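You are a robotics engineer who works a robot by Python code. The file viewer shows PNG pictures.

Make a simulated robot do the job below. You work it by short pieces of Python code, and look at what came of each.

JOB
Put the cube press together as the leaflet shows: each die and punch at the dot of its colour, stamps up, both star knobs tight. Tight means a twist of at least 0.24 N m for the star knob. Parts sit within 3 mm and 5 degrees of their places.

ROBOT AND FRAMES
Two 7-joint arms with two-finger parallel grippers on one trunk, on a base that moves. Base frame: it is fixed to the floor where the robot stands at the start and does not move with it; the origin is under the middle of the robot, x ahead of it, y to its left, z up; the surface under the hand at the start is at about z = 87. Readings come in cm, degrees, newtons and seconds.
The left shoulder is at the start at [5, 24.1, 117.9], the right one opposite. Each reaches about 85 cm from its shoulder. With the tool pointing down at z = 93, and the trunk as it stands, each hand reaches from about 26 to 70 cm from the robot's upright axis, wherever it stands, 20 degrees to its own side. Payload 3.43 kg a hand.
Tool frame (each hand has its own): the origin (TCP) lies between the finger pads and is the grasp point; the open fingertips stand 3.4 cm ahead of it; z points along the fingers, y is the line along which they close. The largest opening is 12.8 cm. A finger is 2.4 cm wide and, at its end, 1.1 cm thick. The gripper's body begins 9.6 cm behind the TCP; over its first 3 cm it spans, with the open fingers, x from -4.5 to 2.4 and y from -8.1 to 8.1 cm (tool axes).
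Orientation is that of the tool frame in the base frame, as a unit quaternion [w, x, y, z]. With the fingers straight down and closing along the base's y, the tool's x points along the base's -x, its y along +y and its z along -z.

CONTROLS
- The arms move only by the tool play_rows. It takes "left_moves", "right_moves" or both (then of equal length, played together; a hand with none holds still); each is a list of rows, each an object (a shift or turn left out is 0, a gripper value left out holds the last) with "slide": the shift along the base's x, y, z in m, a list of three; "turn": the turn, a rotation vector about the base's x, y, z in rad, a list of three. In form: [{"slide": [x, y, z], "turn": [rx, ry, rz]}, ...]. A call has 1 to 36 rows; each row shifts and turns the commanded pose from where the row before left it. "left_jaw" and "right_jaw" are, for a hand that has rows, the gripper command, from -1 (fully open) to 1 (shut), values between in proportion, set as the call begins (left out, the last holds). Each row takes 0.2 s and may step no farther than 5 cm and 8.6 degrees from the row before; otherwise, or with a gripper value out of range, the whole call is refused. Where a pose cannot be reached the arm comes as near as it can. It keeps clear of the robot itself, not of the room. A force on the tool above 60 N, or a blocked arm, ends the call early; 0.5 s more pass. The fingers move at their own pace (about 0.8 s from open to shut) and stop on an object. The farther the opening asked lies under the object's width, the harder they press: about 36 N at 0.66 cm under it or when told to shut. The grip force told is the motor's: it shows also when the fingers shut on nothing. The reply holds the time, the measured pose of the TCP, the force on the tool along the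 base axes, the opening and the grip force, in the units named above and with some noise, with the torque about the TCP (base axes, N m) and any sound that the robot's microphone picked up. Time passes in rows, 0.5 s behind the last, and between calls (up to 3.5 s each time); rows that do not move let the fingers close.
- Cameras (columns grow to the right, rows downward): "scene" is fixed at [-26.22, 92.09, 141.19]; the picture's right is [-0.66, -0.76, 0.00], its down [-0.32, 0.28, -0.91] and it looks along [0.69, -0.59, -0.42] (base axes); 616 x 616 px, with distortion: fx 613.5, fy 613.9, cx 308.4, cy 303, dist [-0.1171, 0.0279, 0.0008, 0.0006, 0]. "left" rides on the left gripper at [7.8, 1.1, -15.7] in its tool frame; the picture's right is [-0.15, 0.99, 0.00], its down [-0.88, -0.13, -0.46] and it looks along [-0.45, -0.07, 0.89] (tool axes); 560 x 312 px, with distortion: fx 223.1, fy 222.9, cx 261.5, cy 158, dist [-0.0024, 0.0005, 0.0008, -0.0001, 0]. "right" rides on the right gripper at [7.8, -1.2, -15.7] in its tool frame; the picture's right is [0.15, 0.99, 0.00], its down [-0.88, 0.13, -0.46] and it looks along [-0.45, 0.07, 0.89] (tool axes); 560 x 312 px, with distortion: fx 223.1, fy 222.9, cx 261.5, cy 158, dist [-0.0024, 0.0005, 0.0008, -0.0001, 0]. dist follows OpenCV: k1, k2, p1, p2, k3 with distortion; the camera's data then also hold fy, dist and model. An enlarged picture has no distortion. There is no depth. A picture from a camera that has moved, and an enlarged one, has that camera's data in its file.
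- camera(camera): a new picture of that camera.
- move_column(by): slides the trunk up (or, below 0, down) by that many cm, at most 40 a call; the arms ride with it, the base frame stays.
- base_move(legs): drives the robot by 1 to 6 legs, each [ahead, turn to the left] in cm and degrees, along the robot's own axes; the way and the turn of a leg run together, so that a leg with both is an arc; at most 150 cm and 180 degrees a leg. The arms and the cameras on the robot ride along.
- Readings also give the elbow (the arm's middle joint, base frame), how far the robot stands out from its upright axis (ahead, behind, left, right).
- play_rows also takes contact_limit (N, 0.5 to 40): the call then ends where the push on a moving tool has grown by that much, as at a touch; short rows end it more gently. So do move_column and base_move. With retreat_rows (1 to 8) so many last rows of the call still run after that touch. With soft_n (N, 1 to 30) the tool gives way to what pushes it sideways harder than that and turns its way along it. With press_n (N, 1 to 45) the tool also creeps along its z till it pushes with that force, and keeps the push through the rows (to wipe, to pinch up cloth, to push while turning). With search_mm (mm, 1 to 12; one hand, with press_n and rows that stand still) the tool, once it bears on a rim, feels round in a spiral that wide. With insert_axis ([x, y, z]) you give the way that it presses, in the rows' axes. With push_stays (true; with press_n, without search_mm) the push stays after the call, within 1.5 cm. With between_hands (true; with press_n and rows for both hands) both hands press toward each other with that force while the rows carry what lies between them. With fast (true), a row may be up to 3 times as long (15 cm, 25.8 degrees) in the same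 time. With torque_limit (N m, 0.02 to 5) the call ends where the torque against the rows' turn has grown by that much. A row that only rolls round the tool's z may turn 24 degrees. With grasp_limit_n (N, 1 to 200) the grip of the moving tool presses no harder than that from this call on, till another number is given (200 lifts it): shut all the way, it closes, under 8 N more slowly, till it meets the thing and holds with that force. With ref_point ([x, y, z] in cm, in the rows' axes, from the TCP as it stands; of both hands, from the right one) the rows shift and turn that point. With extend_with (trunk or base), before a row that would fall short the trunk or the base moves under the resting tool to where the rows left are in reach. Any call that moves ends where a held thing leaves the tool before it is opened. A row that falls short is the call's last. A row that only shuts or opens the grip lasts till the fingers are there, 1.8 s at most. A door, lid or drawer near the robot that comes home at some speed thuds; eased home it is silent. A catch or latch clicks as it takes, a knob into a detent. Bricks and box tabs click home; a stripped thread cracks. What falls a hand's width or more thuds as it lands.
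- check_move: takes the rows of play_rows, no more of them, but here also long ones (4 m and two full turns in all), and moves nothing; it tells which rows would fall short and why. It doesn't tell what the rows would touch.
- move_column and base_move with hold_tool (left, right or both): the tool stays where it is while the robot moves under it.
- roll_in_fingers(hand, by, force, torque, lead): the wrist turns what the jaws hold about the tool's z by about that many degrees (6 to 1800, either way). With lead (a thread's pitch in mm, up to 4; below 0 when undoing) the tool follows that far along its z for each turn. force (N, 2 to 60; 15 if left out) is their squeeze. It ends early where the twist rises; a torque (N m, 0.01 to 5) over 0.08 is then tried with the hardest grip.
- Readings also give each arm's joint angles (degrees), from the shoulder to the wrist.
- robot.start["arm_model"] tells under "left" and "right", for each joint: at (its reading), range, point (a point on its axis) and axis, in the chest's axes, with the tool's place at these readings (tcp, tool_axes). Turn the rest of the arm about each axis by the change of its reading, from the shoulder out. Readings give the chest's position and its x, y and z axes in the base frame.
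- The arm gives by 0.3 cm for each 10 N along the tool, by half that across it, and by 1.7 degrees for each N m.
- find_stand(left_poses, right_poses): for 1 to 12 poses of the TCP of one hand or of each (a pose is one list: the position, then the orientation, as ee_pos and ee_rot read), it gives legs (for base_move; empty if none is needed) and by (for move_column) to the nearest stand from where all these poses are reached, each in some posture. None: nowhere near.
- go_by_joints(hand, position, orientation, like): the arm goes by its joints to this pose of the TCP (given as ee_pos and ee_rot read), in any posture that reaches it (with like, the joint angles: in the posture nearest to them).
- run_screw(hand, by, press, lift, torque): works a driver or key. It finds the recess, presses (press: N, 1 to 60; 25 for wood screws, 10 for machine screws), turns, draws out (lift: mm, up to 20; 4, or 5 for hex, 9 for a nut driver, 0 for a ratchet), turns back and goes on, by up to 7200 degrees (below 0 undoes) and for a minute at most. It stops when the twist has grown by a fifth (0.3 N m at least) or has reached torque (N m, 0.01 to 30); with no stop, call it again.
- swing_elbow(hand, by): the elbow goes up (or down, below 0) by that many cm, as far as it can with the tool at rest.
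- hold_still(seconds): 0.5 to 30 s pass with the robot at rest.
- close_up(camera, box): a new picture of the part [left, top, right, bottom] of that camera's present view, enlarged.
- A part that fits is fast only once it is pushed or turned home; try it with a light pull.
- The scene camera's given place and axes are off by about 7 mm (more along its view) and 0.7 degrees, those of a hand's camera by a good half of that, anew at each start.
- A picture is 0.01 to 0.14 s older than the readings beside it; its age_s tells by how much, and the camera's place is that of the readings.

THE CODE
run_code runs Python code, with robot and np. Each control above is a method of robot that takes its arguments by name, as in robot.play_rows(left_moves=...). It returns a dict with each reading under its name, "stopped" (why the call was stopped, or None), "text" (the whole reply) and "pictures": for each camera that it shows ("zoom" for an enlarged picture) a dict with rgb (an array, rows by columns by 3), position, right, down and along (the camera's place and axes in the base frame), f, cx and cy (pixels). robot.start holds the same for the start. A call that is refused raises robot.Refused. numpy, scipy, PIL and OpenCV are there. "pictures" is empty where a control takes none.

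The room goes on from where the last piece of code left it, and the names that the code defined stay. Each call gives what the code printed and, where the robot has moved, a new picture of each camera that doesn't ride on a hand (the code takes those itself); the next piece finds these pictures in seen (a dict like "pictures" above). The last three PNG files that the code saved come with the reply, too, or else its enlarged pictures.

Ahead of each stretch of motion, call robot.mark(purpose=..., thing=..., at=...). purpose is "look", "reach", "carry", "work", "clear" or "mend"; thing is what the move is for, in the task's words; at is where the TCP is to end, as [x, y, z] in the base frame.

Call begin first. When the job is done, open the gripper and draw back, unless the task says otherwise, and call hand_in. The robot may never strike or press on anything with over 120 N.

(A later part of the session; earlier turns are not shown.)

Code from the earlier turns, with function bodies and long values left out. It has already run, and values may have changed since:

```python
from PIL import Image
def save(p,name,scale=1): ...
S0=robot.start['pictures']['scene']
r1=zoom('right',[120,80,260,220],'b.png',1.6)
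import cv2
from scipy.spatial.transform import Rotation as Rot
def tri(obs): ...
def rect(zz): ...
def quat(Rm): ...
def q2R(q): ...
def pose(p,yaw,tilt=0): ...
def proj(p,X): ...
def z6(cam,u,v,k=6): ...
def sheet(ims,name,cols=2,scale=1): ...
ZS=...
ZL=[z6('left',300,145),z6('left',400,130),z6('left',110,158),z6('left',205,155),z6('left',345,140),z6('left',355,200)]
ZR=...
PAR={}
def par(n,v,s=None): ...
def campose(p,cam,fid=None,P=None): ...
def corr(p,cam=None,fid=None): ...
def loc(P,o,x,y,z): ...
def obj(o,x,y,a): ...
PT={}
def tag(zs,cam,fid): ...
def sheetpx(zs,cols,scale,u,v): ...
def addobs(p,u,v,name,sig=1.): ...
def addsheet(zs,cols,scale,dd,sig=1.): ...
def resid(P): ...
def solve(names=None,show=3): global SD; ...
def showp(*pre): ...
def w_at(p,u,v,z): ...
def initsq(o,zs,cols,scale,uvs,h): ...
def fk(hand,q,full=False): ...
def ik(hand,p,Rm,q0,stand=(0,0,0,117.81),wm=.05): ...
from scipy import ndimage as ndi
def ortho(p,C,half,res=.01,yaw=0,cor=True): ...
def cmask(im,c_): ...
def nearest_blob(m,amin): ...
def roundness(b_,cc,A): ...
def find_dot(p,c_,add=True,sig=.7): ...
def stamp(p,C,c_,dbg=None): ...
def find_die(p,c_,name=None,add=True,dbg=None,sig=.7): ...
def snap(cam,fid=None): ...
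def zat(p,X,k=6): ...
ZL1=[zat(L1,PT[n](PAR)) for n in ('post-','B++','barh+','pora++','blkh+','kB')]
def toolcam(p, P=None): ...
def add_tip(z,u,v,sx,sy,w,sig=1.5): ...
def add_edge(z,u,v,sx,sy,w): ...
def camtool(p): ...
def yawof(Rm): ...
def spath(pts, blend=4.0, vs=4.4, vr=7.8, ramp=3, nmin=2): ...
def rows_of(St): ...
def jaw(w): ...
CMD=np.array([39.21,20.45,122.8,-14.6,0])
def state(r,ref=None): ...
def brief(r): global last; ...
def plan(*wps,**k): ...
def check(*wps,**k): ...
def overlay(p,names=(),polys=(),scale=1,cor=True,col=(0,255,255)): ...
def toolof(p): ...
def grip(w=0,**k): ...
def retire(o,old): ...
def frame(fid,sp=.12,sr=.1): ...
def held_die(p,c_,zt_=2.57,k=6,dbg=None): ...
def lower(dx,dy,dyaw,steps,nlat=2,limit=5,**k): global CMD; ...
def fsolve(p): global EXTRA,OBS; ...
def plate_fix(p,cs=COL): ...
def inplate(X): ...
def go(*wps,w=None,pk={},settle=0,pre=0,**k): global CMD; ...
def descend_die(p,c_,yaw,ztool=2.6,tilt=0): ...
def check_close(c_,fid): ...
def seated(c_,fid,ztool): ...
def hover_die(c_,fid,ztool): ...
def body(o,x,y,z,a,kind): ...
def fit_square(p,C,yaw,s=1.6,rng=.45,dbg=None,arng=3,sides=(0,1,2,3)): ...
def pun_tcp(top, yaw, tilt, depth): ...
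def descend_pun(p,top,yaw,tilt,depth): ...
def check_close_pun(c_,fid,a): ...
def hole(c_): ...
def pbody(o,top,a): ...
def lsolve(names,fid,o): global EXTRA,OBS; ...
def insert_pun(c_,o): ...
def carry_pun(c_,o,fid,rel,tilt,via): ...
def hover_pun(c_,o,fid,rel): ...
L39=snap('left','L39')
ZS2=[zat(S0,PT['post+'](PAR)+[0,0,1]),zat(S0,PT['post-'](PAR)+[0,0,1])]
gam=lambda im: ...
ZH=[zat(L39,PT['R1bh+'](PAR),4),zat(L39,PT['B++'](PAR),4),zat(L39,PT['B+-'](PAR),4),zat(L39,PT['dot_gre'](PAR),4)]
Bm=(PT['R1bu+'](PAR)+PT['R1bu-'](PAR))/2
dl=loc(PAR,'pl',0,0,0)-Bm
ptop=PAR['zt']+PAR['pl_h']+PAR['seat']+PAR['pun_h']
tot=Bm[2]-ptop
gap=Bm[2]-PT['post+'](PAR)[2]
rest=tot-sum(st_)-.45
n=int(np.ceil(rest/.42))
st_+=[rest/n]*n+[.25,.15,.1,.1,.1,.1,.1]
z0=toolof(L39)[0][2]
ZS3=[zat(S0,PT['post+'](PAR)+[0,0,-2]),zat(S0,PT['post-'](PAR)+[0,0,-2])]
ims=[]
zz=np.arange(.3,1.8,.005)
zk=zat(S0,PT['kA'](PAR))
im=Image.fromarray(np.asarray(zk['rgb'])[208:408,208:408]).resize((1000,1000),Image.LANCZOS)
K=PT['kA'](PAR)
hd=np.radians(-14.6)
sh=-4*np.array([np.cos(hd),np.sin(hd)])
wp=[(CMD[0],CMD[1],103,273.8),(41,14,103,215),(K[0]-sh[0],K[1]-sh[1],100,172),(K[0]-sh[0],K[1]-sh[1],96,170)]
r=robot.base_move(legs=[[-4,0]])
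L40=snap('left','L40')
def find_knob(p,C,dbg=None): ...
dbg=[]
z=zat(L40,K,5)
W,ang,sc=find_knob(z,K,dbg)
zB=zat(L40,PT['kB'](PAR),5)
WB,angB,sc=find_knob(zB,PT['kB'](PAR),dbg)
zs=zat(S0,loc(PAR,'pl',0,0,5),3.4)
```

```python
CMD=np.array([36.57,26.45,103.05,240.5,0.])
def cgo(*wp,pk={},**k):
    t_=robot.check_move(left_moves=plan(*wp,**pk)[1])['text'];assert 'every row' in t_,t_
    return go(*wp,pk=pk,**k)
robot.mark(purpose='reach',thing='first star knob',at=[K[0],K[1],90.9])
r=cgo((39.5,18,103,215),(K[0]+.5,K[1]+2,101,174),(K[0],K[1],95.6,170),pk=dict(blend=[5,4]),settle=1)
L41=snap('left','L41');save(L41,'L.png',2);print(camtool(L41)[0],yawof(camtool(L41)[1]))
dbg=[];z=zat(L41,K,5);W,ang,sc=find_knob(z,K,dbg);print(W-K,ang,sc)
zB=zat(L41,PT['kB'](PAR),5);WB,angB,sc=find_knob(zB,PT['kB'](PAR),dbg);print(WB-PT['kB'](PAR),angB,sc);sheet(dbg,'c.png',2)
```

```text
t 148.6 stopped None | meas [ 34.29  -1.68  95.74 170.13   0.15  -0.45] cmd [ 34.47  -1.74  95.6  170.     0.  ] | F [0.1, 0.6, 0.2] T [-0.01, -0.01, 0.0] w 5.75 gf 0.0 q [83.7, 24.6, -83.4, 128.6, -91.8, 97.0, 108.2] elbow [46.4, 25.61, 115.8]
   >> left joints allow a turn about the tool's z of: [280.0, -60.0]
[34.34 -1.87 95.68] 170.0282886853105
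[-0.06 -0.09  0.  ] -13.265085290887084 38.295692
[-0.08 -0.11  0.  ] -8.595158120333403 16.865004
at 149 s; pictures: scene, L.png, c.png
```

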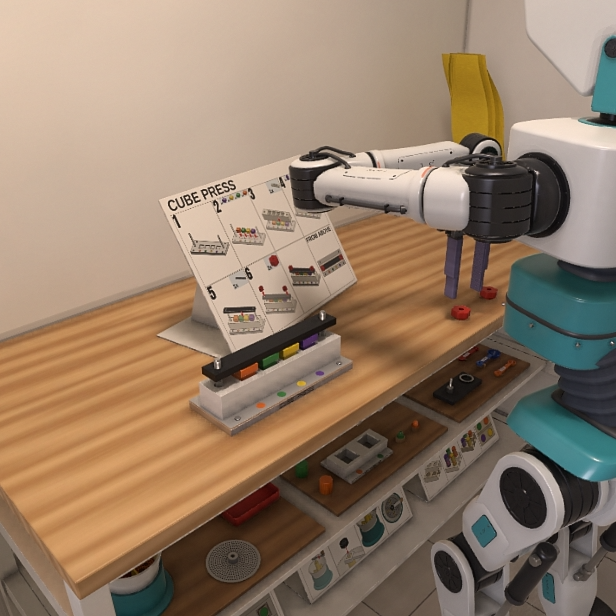

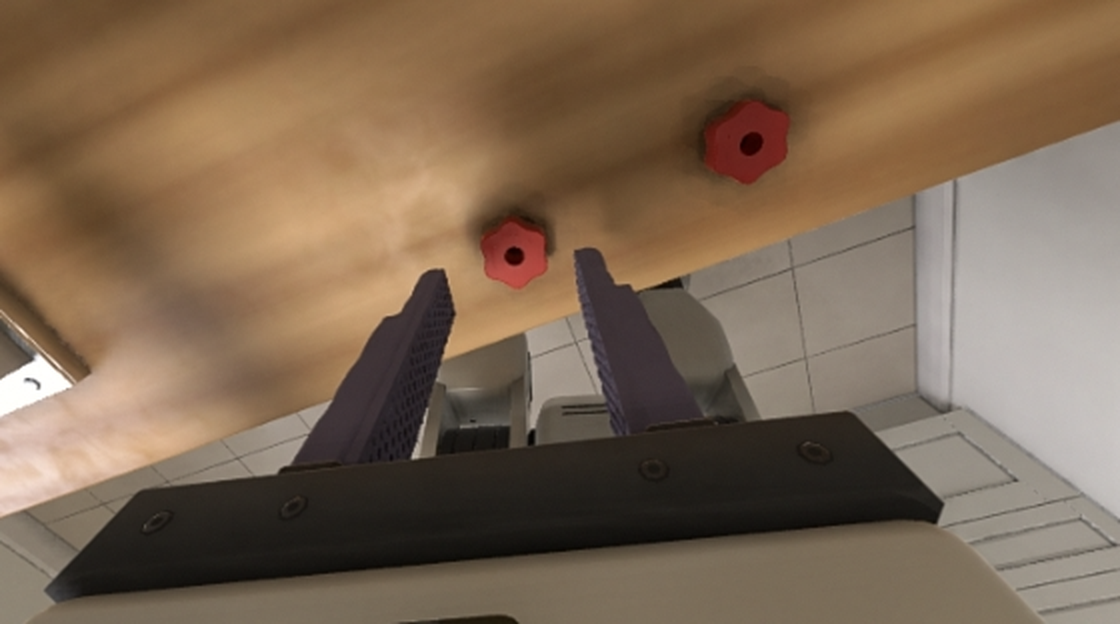

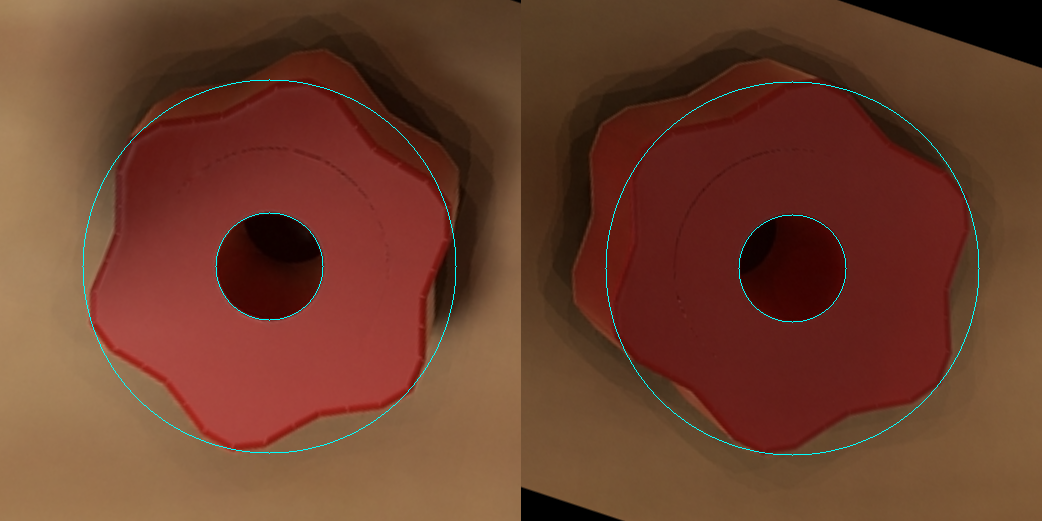

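```python
addobs(z,*proj(corr(z),W)[0],'kA',.8);addobs(zB,*proj(corr(zB),WB)[0],'kB',.8);addobs(L41,(72+.5)/2-.5,(385+.5)/2-.5,'pl--',.5)
fsolve(L41)
def descend_knob(p,o,yaw):
    tp,Rt=toolof(p);dl=PT[o](PAR)+[0,0,3.39+.55-PAR['knob_h']]-tp;dy=(yaw-yawof(Rt)+180)%360-180;print(dl,dy)
    return go((*(CMD[:3]+[dl[0],dl[1],dl[2]*.45]),CMD[3]+dy),(*(CMD[:3]+dl),CMD[3]+dy),pk=dict(vs=1.8,ramp=2,blend=1.2),settle=1)
def check_knob(o,fid):
    p=snap('left',fid);K=PT[o](PAR);z=zat(p,K,5);dbg=[];W,ang,sc=find_knob(z,K,dbg);tp,Rt=toolof(p);rel=Rt.T@(W-tp);print(W-K,ang,sc,'in tool',rel);sheet(dbg,'c.png',1);save(z,'a.png',2)
    return rel,sc
r=descend_knob(L41,'kA',167);rel,sc=check_knob('kA','L42')
if sc>10 and np.linalg.norm(rel[:2])<.25: grip()
```

```text
rms 0.2749862610270572
L41_tx=0.05(0.04), L41_rx=0.07(0.08), L41_ty=0.07(0.04), L41_ry=-0.01(0.10), L41_tz=-0.01(0.03), L41_rz=0.06(0.06)
[ 0.08  0.05 -4.72] -3.0836250235941236
t 149.8 stopped None | meas [ 34.36  -1.72  90.88 166.79   0.28  -0.43] cmd [ 34.55  -1.7   90.88 166.92   0.  ] | F [-0.3, 0.1, -1.0] T [-0.03, 0.0, -0.01] w 5.75 gf 0.0 q [78.7, 24.9, -89.2, 127.5, -100.1, 93.5, 103.8] elbow [46.04, 25.75, 113.21]
   >> left joints allow a turn about the tool's z of: [270.0, -70.0]
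[-0.03  0.08  0.  ] -10.843796846787995 22.032494 in tool [ 0.03 -0.11  1.99]
t 151.1 stopped None | meas [ 34.44  -1.87  90.87 166.79   0.28  -0.43] cmd [ 34.55  -1.7   90.88 166.92   0.  ] | F [-0.3, -0.1, -0.5] T [0.01, -0.01, 0.04] w 3.38 gf 35.7 q [78.8, 24.9, -89.0, 127.6, -100.0, 93.6, 103.8] elbow [46.04, 25.75, 113.21]
   >> left joints allow a turn about the tool's z of: [270.0, -70.0]
at 151 s; pictures: scene, c.png, a.png
```

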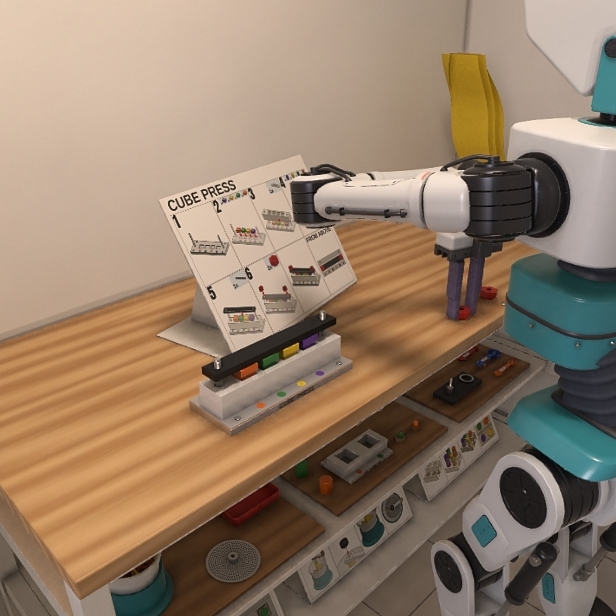

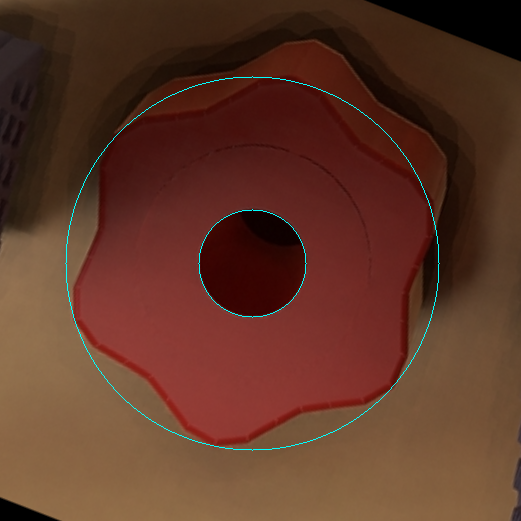

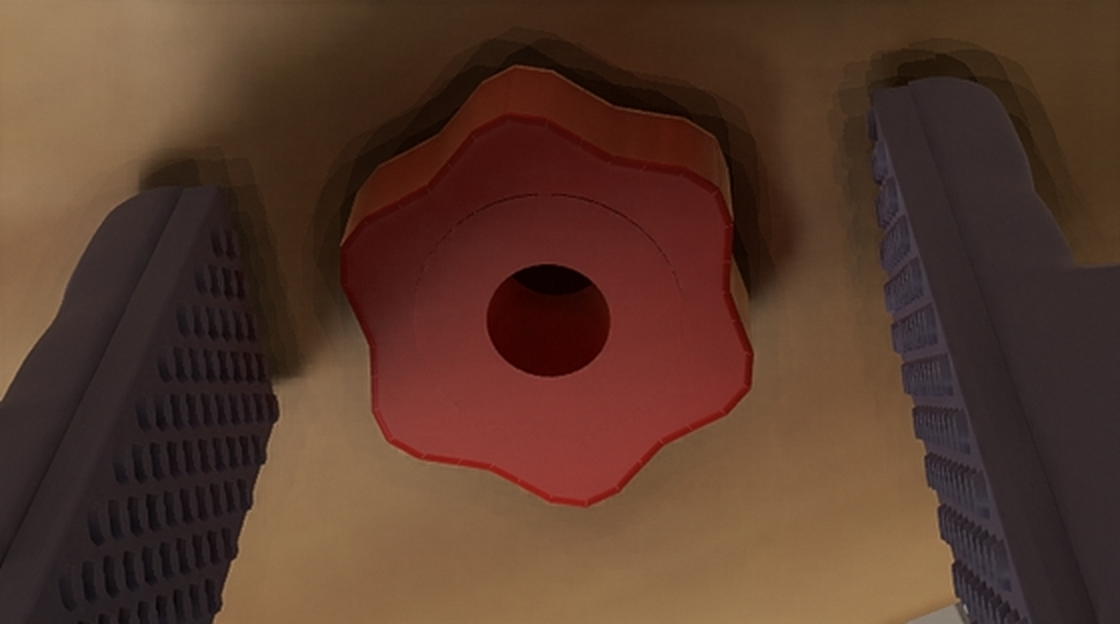

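```python
def hover_knob(k,fid,zt_=2.1):
    p=snap('left',fid);tp,Rt=toolof(p);C=tp+Rt@np.array([0,0,zt_]);X=PT['post'+k](PAR)
    zh=zat(p,C,6);dbg=[];W,ang,sc=find_knob(zh,C,dbg);zs=zat(S0,X+[0,0,1]);Ws,a2,s2=find_knob(zs,C,dbg);print('hand',W,ang,sc,Rt.T@(W-tp),'scene',Ws,s2,'post',X,'tool',tp,Rt[:,2]*57.3)
    sheet(dbg,'c.png',2);Image.fromarray(overlay(zs,[W,X],scale=2)).save('b.png')
    nm=['B++','B-+','B+-','B--','pl++','pl-+','pl+-','pl--','dot_ora','dot_gre','dot_yel','dot_pur']
    zw=zat(p,X+[0,0,-4],2.5);Image.fromarray(overlay(zw,nm,scale=3)).save('a.png')
    return p,zh,W,zs,Ws,zw
X=PT['post+'](PAR)
robot.mark(purpose='carry',thing='first star knob',at=[X[0],X[1],100.2])
r=cgo((CMD[0]+1,CMD[1],102,180),(42,22,104,245),(X[0],X[1],104,330),(X[0],X[1],101.35,330),pk=dict(blend=[7,10,2.3]),settle=2)
L43,zh,W,zs,Ws,zw=hover_knob('+','L43')
```

```text
t 156.4 stopped None | meas [ 38.37  51.86 101.43 329.87   0.37  -0.49] cmd [ 38.34  51.76 101.35 330.     0.  ] | F [1.0, 0.6, -0.8] T [-0.02, 0.03, -0.02] w 3.38 gf 35.9 q [77.5, 123.3, -72.5, 110.4, -80.5, 93.9, 153.1] elbow [8.28, 51.85, 122.67]
   >> left joints allow a turn about the tool's z of: [320.0, -20.0]
hand [38.41 51.84 99.19] -29.188934763748172 20.291792 [ 0.02 -0.02  2.1 ] scene [38.46 51.65 99.19] 10.848816 post [38.34 51.76 96.67] tool [ 38.44  51.87 101.29] [  0.11  -0.61 -57.3 ]
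at 156 s; pictures: scene, c.png, b.png, a.png
```

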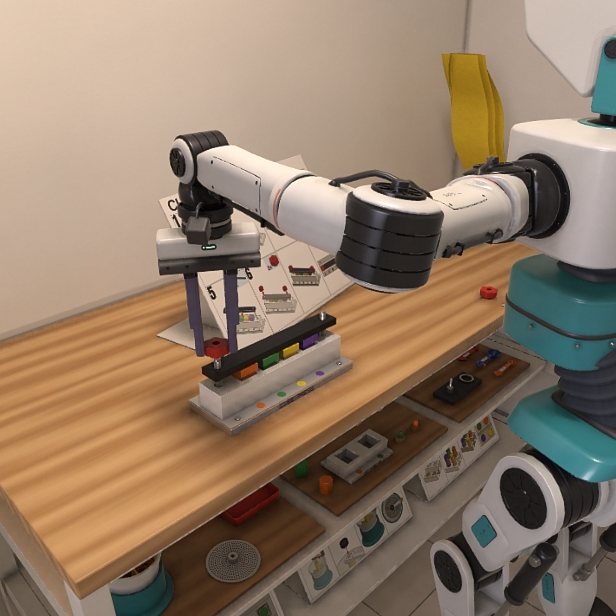

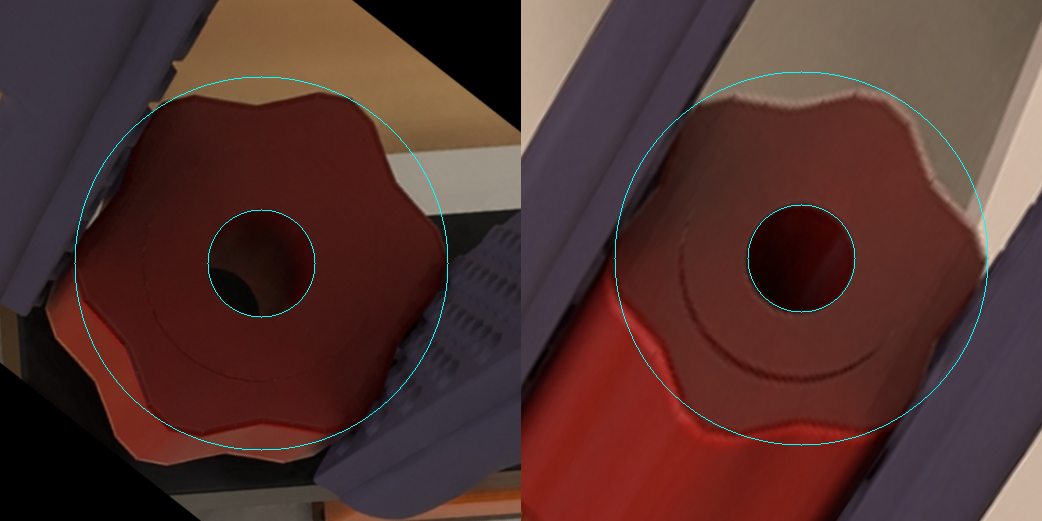

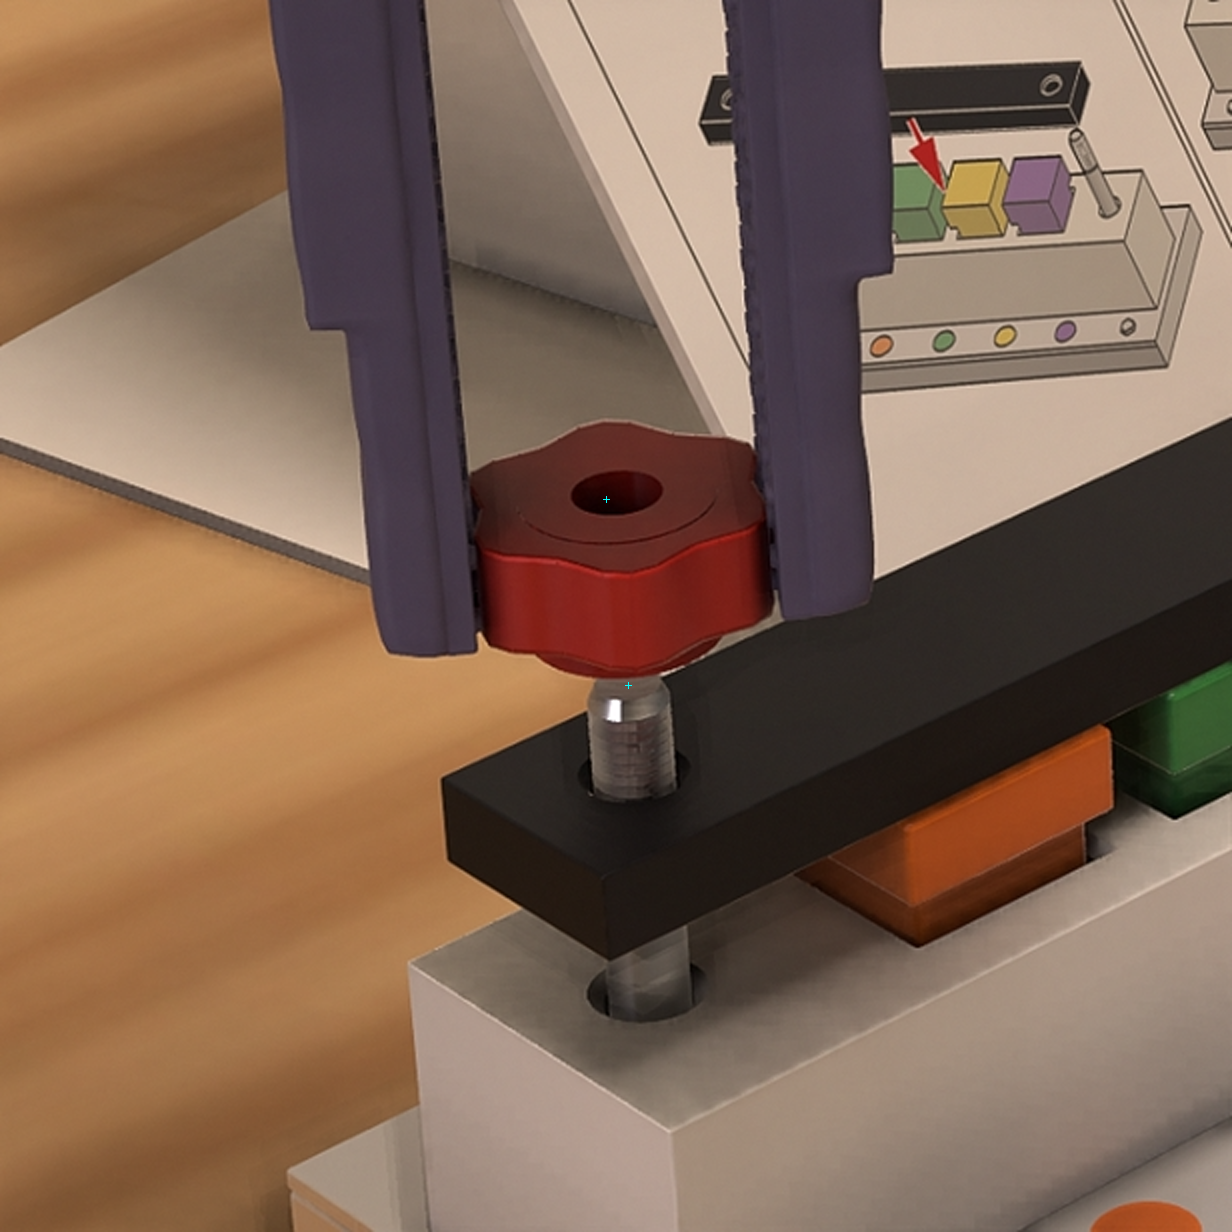

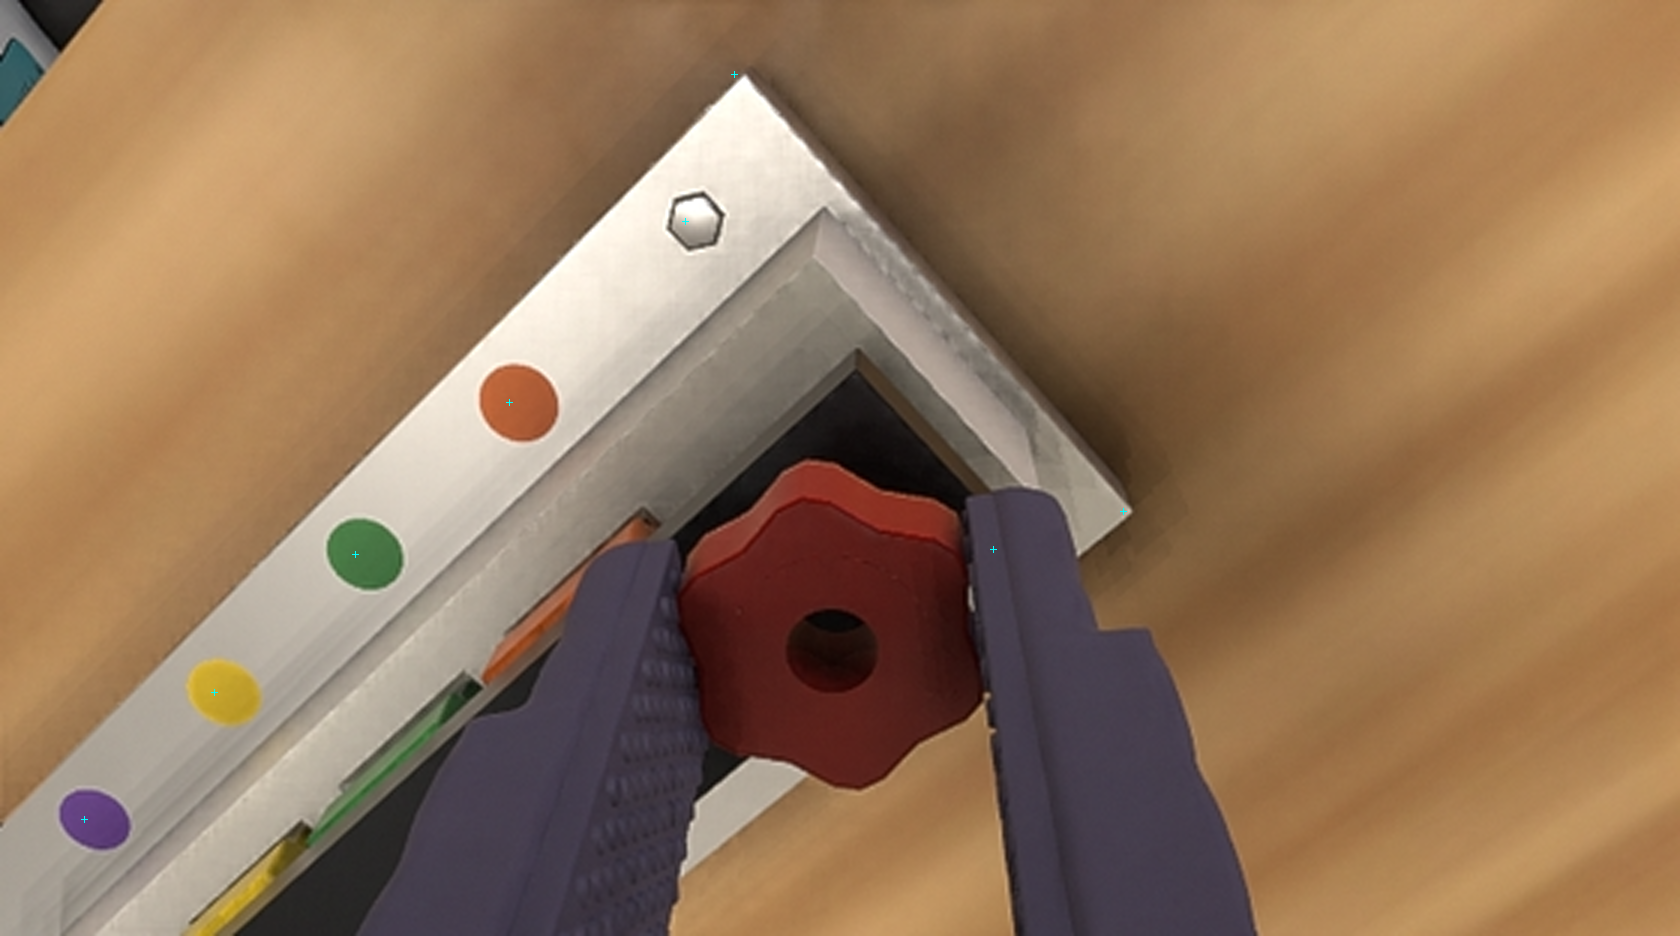

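```python
addsheet([zw],1,3,[('B-+',(695,221)),('pl-+',(745,75)),('pl++',(1132,511))],.7)
plate_fix(L43)
def knob_now(p,zt_=2.1):
    tp,Rt=toolof(p);C=tp+Rt@np.array([0,0,zt_]);zh=zat(p,C,6);W,ang,sc=find_knob(zh,C);zs=zat(S0,C);Ws,a2,s2=find_knob(zs,C)
    X,res=tri([(corr(zh),*proj(corr(zh),W)[0],1),(corr(zs),*proj(corr(zs),Ws)[0],1)]);print('knob hand',W,round(ang,1),round(sc),'scene',Ws,round(s2),'tri',X,res,'in tool',Rt.T@(X-tp),'tool',tp,Rt[:,2]*57.3);return W,X,tp,Rt
W,Xk,tp,Rt=knob_now(L43)
X=PT['post+'](PAR);print('off',Xk-X)
def set_knob(Xk,X,tp,Rt,limit=4):
    global CMD
    rv=np.cross(Rt[:,2],[0,0,-1.]);gap=Xk[2]-PAR['knob_h']-X[2]
    Kn=tp+Rot.from_rotvec(rv).apply(Xk-tp);dl=X-Kn;print('shift',dl[:2],'gap',gap,'turn',np.degrees(rv))
    assert np.linalg.norm(dl[:2])<.45 and gap>.3
    st_=[gap*.25,gap*.3,gap*.25,.15,.12,.1,.1,.1,.1,.1,.1,.1]
    rw=[dict(slide=[dl[0]/300*(i<3),dl[1]/300*(i<3),-s_/100],turn=(rv/3*(i<3)).tolist()) for i,s_ in enumerate(st_)]
    r=robot.play_rows(left_moves=rw,contact_limit=limit);CMD[:2]+=dl[:2];CMD[2]=r['left_ee_pos'][2];brief(r);print('dropped',tp[2]-r['left_ee_pos'][2],'of gap',gap);return r
r=set_knob(Xk,X,tp,Rt)
L44=snap('left','L44');plate_fix(L44);W,Xk,tp,Rt=knob_now(L44);print('off',Xk-X,'knob bottom under post top',X[2]-Xk[2]+PAR['knob_h'])
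zs=zat(S0,X);save(zs,'b.png',1.5);save(zat(L44,Xk,5),'a.png',2)
```

```text
dot pur [0.14 0.16 0.  ] 0.687
dot yel [0.14 0.15 0.  ] 0.696
dot gre [0.13 0.14 0.  ] 0.687
dot ora [0.13 0.13 0.  ] 0.678
rms 0.2178128800765099
L43_tx=-0.11(0.05), L43_rx=-0.02(0.09), L43_ty=-0.10(0.04), L43_ry=0.03(0.09), L43_tz=0.04(0.05), L43_rz=-0.06(0.06)
knob hand [38.29 51.72 99.24] -29.2 21 scene [38.38 51.69 99.24] 10 tri [38.27 51.75 99.3 ] [0.01 0.01] in tool [ 0.05 -0.01  2.03] tool [ 38.32  51.76 101.34] [  0.08  -0.63 -57.3 ]
off [-0.07 -0.01  2.64]
shift [ 0.07 -0.02] gap 0.8804335738606 turn [0.63 0.08 0.  ]
t 159.5 stopped stopped in row 12 (left hand): the force on the tool changed by as much as was asked; the commanded pose now lies on the row's line, as far along as the tool got | meas [ 38.16  51.84 100.07 330.09  -0.11  -0.03] cmd [ 38.41  51.74 100.07 330.     0.  ] | F [0.2, 0.7, 0.2] T [-0.02, 0.01, 0.04] w 3.37 gf 36.1 q [76.8, 123.4, -74.8, 111.3, -81.8, 91.2, 153.6] elbow [8.25, 51.57, 122.63]
   >> left joints allow a turn about the tool's z of: [320.0, -20.0] | stopped in row 12 (left hand): the force on the tool changed by as much as was asked; the commanded pose now lies on the row's line, as far along as the tool got
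dropped 1.2653603908948128 of gap 0.8804335738606
dot pur [0.11 0.02 0.  ] 0.691
dot yel [0.11 0.03 0.  ] 0.699
dot gre [0.11 0.04 0.  ] 0.692
dot ora [0.1  0.05 0.  ] 0.682
rms 0.16509968993889737
L44_tx=-0.08(0.05), L44_rx=0.00(0.09), L44_ty=-0.06(0.04), L44_ry=0.03(0.10), L44_tz=-0.04(0.06), L44_rz=-0.03(0.07)
knob hand [38.34 51.77 97.89] -29.3 24 scene [38.33 51.77 97.89] 10 tri [38.34 51.77 97.88] [0. 0.] in tool [ 0.03 -0.01  2.11] tool [38.37 51.76 99.99] [ -0.06   0.04 -57.3 ]
off [0.   0.01 1.21] knob bottom under post top 0.5437603727354507
at 160 s; pictures: scene, b.png, a.png
```

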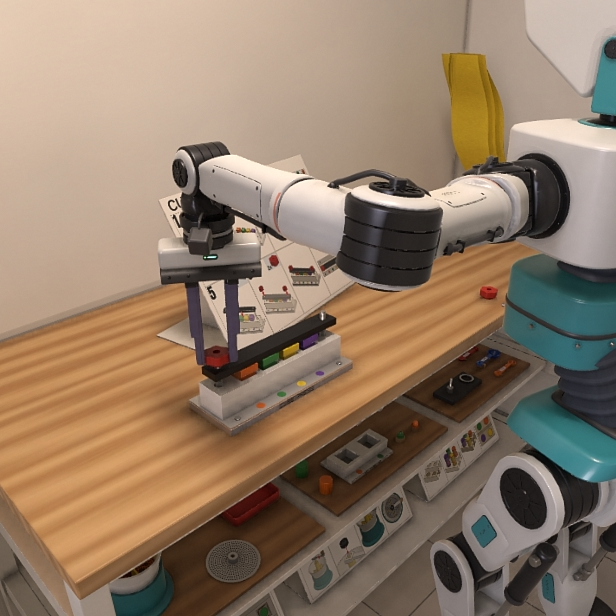

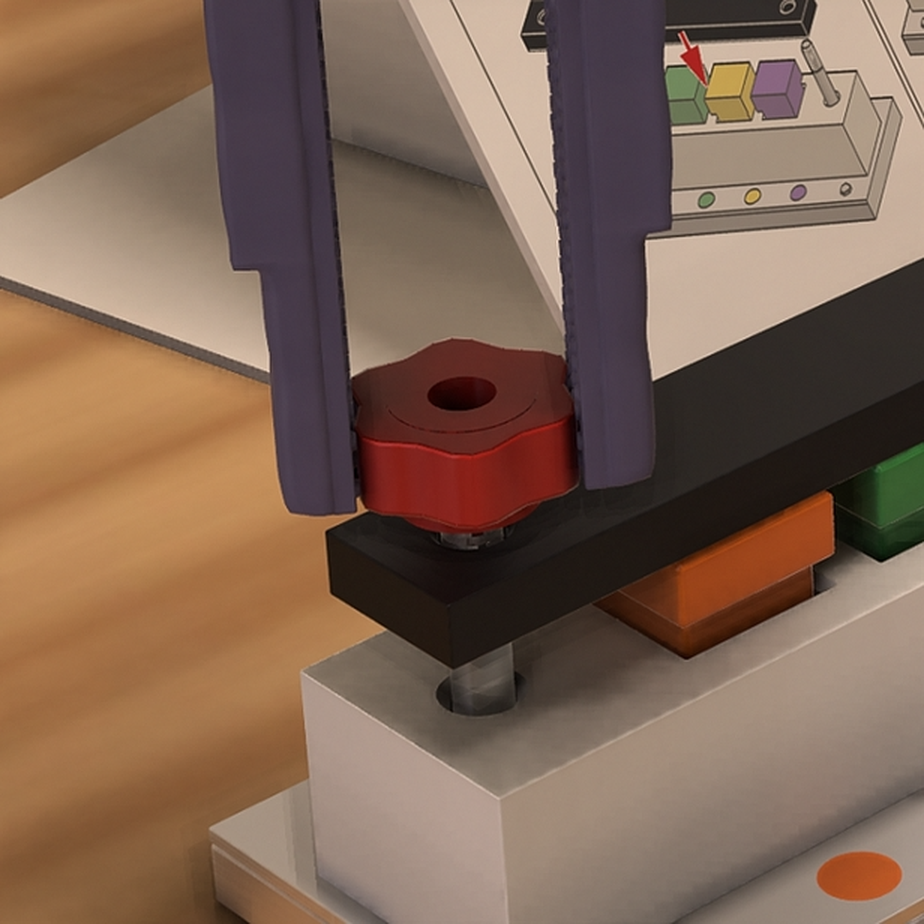

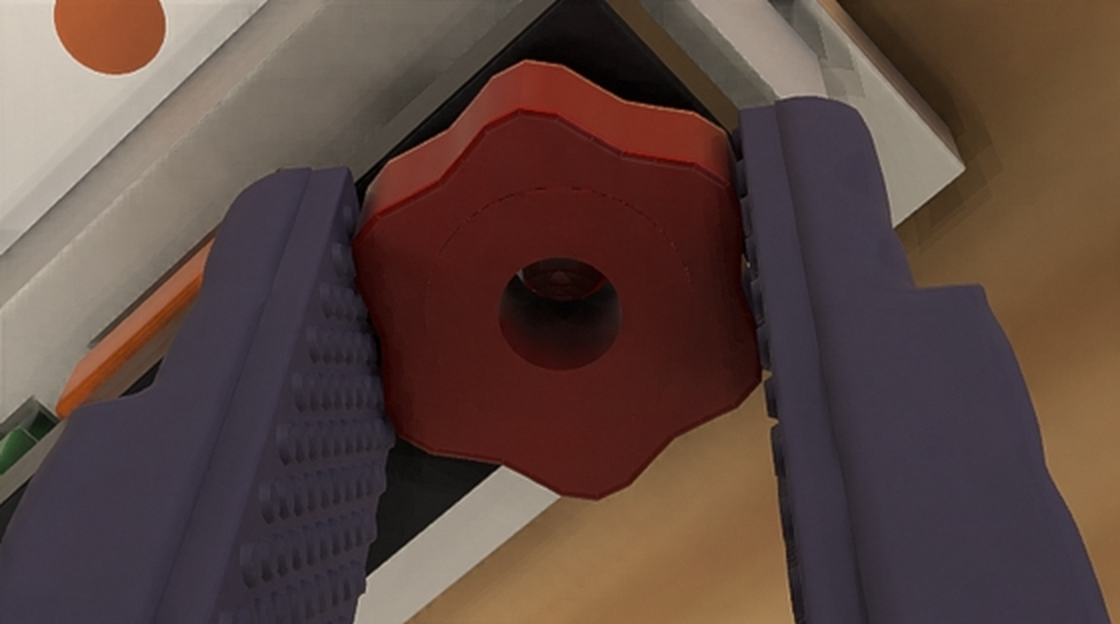

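```python
robot.mark(purpose='work',thing='first star knob',at=[X[0],X[1],99.2])
def roll_rows(degs,lead=0): return [dict(slide=[0,0,-lead*a/360/1000],turn=[0,0,-float(np.radians(a))]) for a in degs]
degs=[8,16]+[21]*12+[16,8];print(sum(degs))
r=robot.play_rows(left_moves=roll_rows(degs),press_n=4,torque_limit=.15);CMD[3]-=sum(degs);brief(r)
L45=snap('left','L45');plate_fix(L45);W,Xk,tp,Rt=knob_now(L45);print('off',Xk-X,'knob bottom under post top',X[2]-Xk[2]+PAR['knob_h'])
zs=zat(S0,X);save(zs,'b.png',1.5);save(zat(L45,Xk,3),'a.png',2)
```

```text
300
t 163.3 stopped None | meas [ 38.4   51.89 100.02  29.91   0.11  -0.03] cmd [ 38.41  51.74 100.07  30.     0.  ] | F [-1.4, 2.5, 4.6] T [-0.05, 0.04, 0.04] w 3.37 gf 36.4 q [75.8, 123.5, -74.6, 111.4, -81.5, 90.4, -146.5] elbow [8.5, 51.66, 123.15]
   >> left joints allow a turn about the tool's z of: [20.0, -320.0]
dot pur [0.02 0.01 0.  ] 0.689
dot yel [0.02 0.   0.  ] 0.691
dot gre [ 0.03 -0.01  0.  ] 0.684
dot ora [ 0.03 -0.02  0.  ] 0.678
rms 0.1974097243739922
L45_tx=-0.03(0.05), L45_rx=-0.01(0.09), L45_ty=0.03(0.04), L45_ry=0.01(0.09), L45_tz=0.06(0.04), L45_rz=0.01(0.06)
knob hand [38.36 51.74 97.73] -29.3 28 scene [38.41 51.76 97.73] 9 tri [38.37 51.76 97.73] [0.02 0.02] in tool [ 0.  -0.   2.1] tool [38.38 51.76 99.83] [ -0.05   0.07 -57.3 ]
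off [ 0.03 -0.    1.06] knob bottom under post top 0.6952916858461458
at 163 s; pictures: scene, b.png, a.png
```

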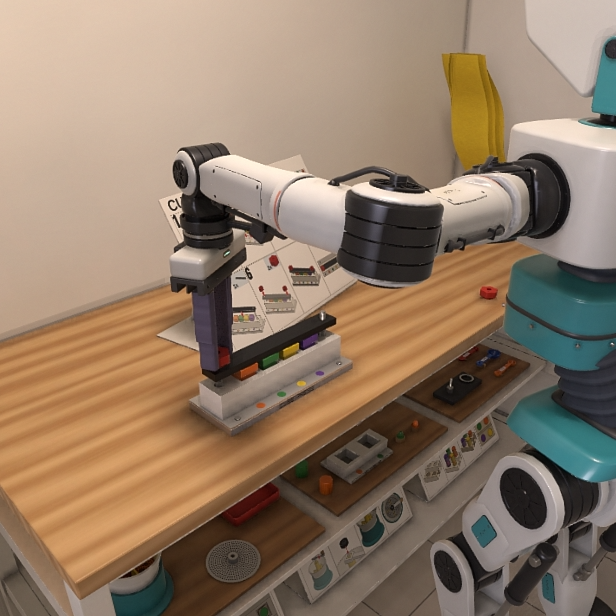

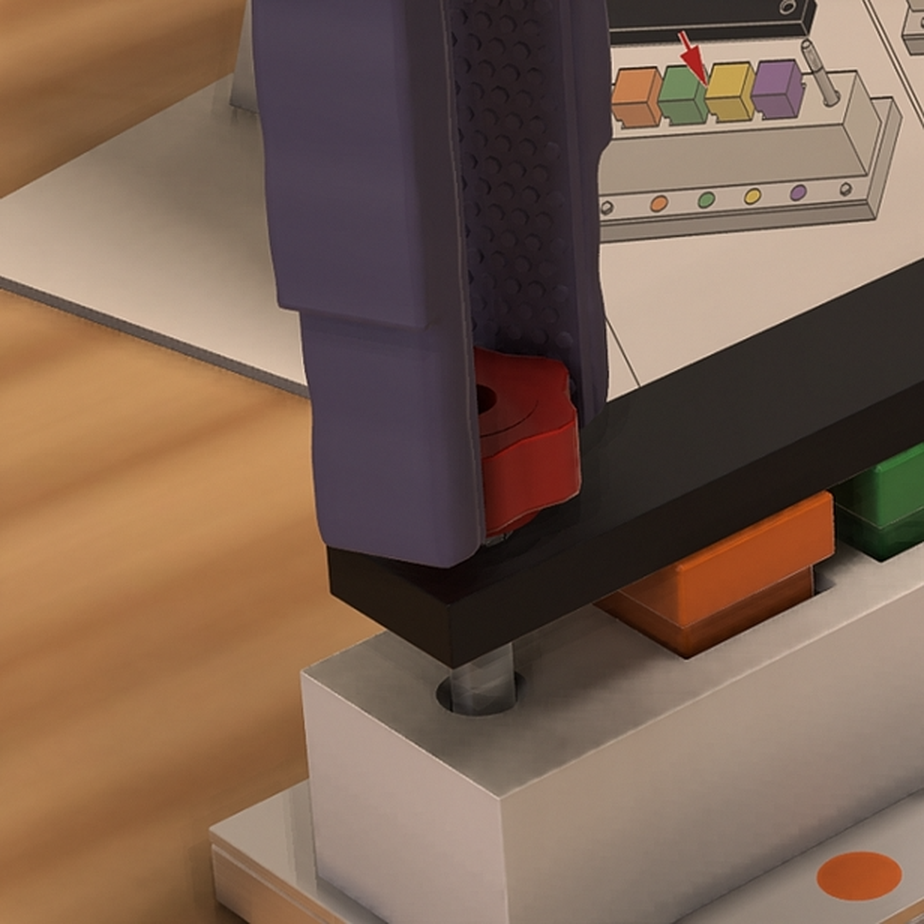

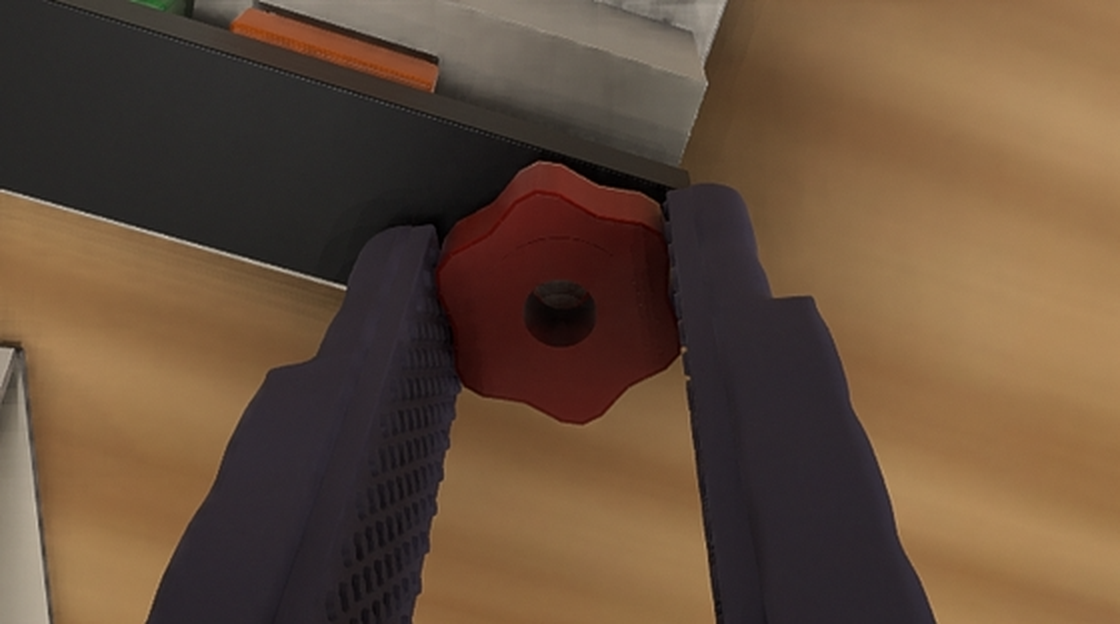

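```python
r=robot.roll_in_fingers(hand='left',by=1320,force=15,lead=1.5)
CMD[3]=state(r,ref=180)[3];CMD[2]=r['left_ee_pos'][2];brief(r)
L46=snap('left','L46');plate_fix(L46);W,Xk,tp,Rt=knob_now(L46);print('off',Xk-X,'knob bottom under post top',X[2]-Xk[2]+PAR['knob_h'])
ZS4=[zat(S0,PT['post+'](PAR)+[0,0,-2]),zat(S0,PT['post-'](PAR)+[0,0,-2])];sheet([gam(z_['rgb']) for z_ in ZS4],'b.png',2,1.5);save(zat(L46,Xk,3),'a.png',2)
```

```text
t 222.9 stopped None | meas [38.48 51.69 99.51 28.71 -0.08  0.14] cmd [38.41 51.74 99.51 28.71  0.  ] | F [-0.6, 0.2, -0.6] T [0.04, 0.04, -0.01] w 5.21 gf 0.1 q [50.7, 128.7, -66.2, 111.5, -70.8, 74.1, -151.6] elbow [9.33, 49.72, 130.86]
   >> fingers rolled: 900.0 | strokes: 6
dot pur [-0.09  0.17  0.  ] 0.691
dot yel [-0.08  0.17  0.  ] 0.694
dot gre [-0.08  0.18  0.  ] 0.688
dot ora [-0.08  0.19  0.  ] 0.68
rms 0.13580572269979854
L46_tx=0.08(0.05), L46_rx=-0.03(0.09), L46_ty=-0.18(0.04), L46_ry=-0.02(0.09), L46_tz=-0.05(0.04), L46_rz=0.02(0.06)
knob hand [38.38 51.76 97.26] -29.8 39 scene [38.55 51.67 97.26] 17 tri [38.35 51.76 97.37] [0.03 0.03] in tool [0.05 0.01 1.99] tool [38.4  51.78 99.36] [ -0.2   -0.06 -57.3 ]
off [0.01 0.   0.7 ] knob bottom under post top 1.0542462476694987
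at 223 s; pictures: scene, b.png, a.png
```

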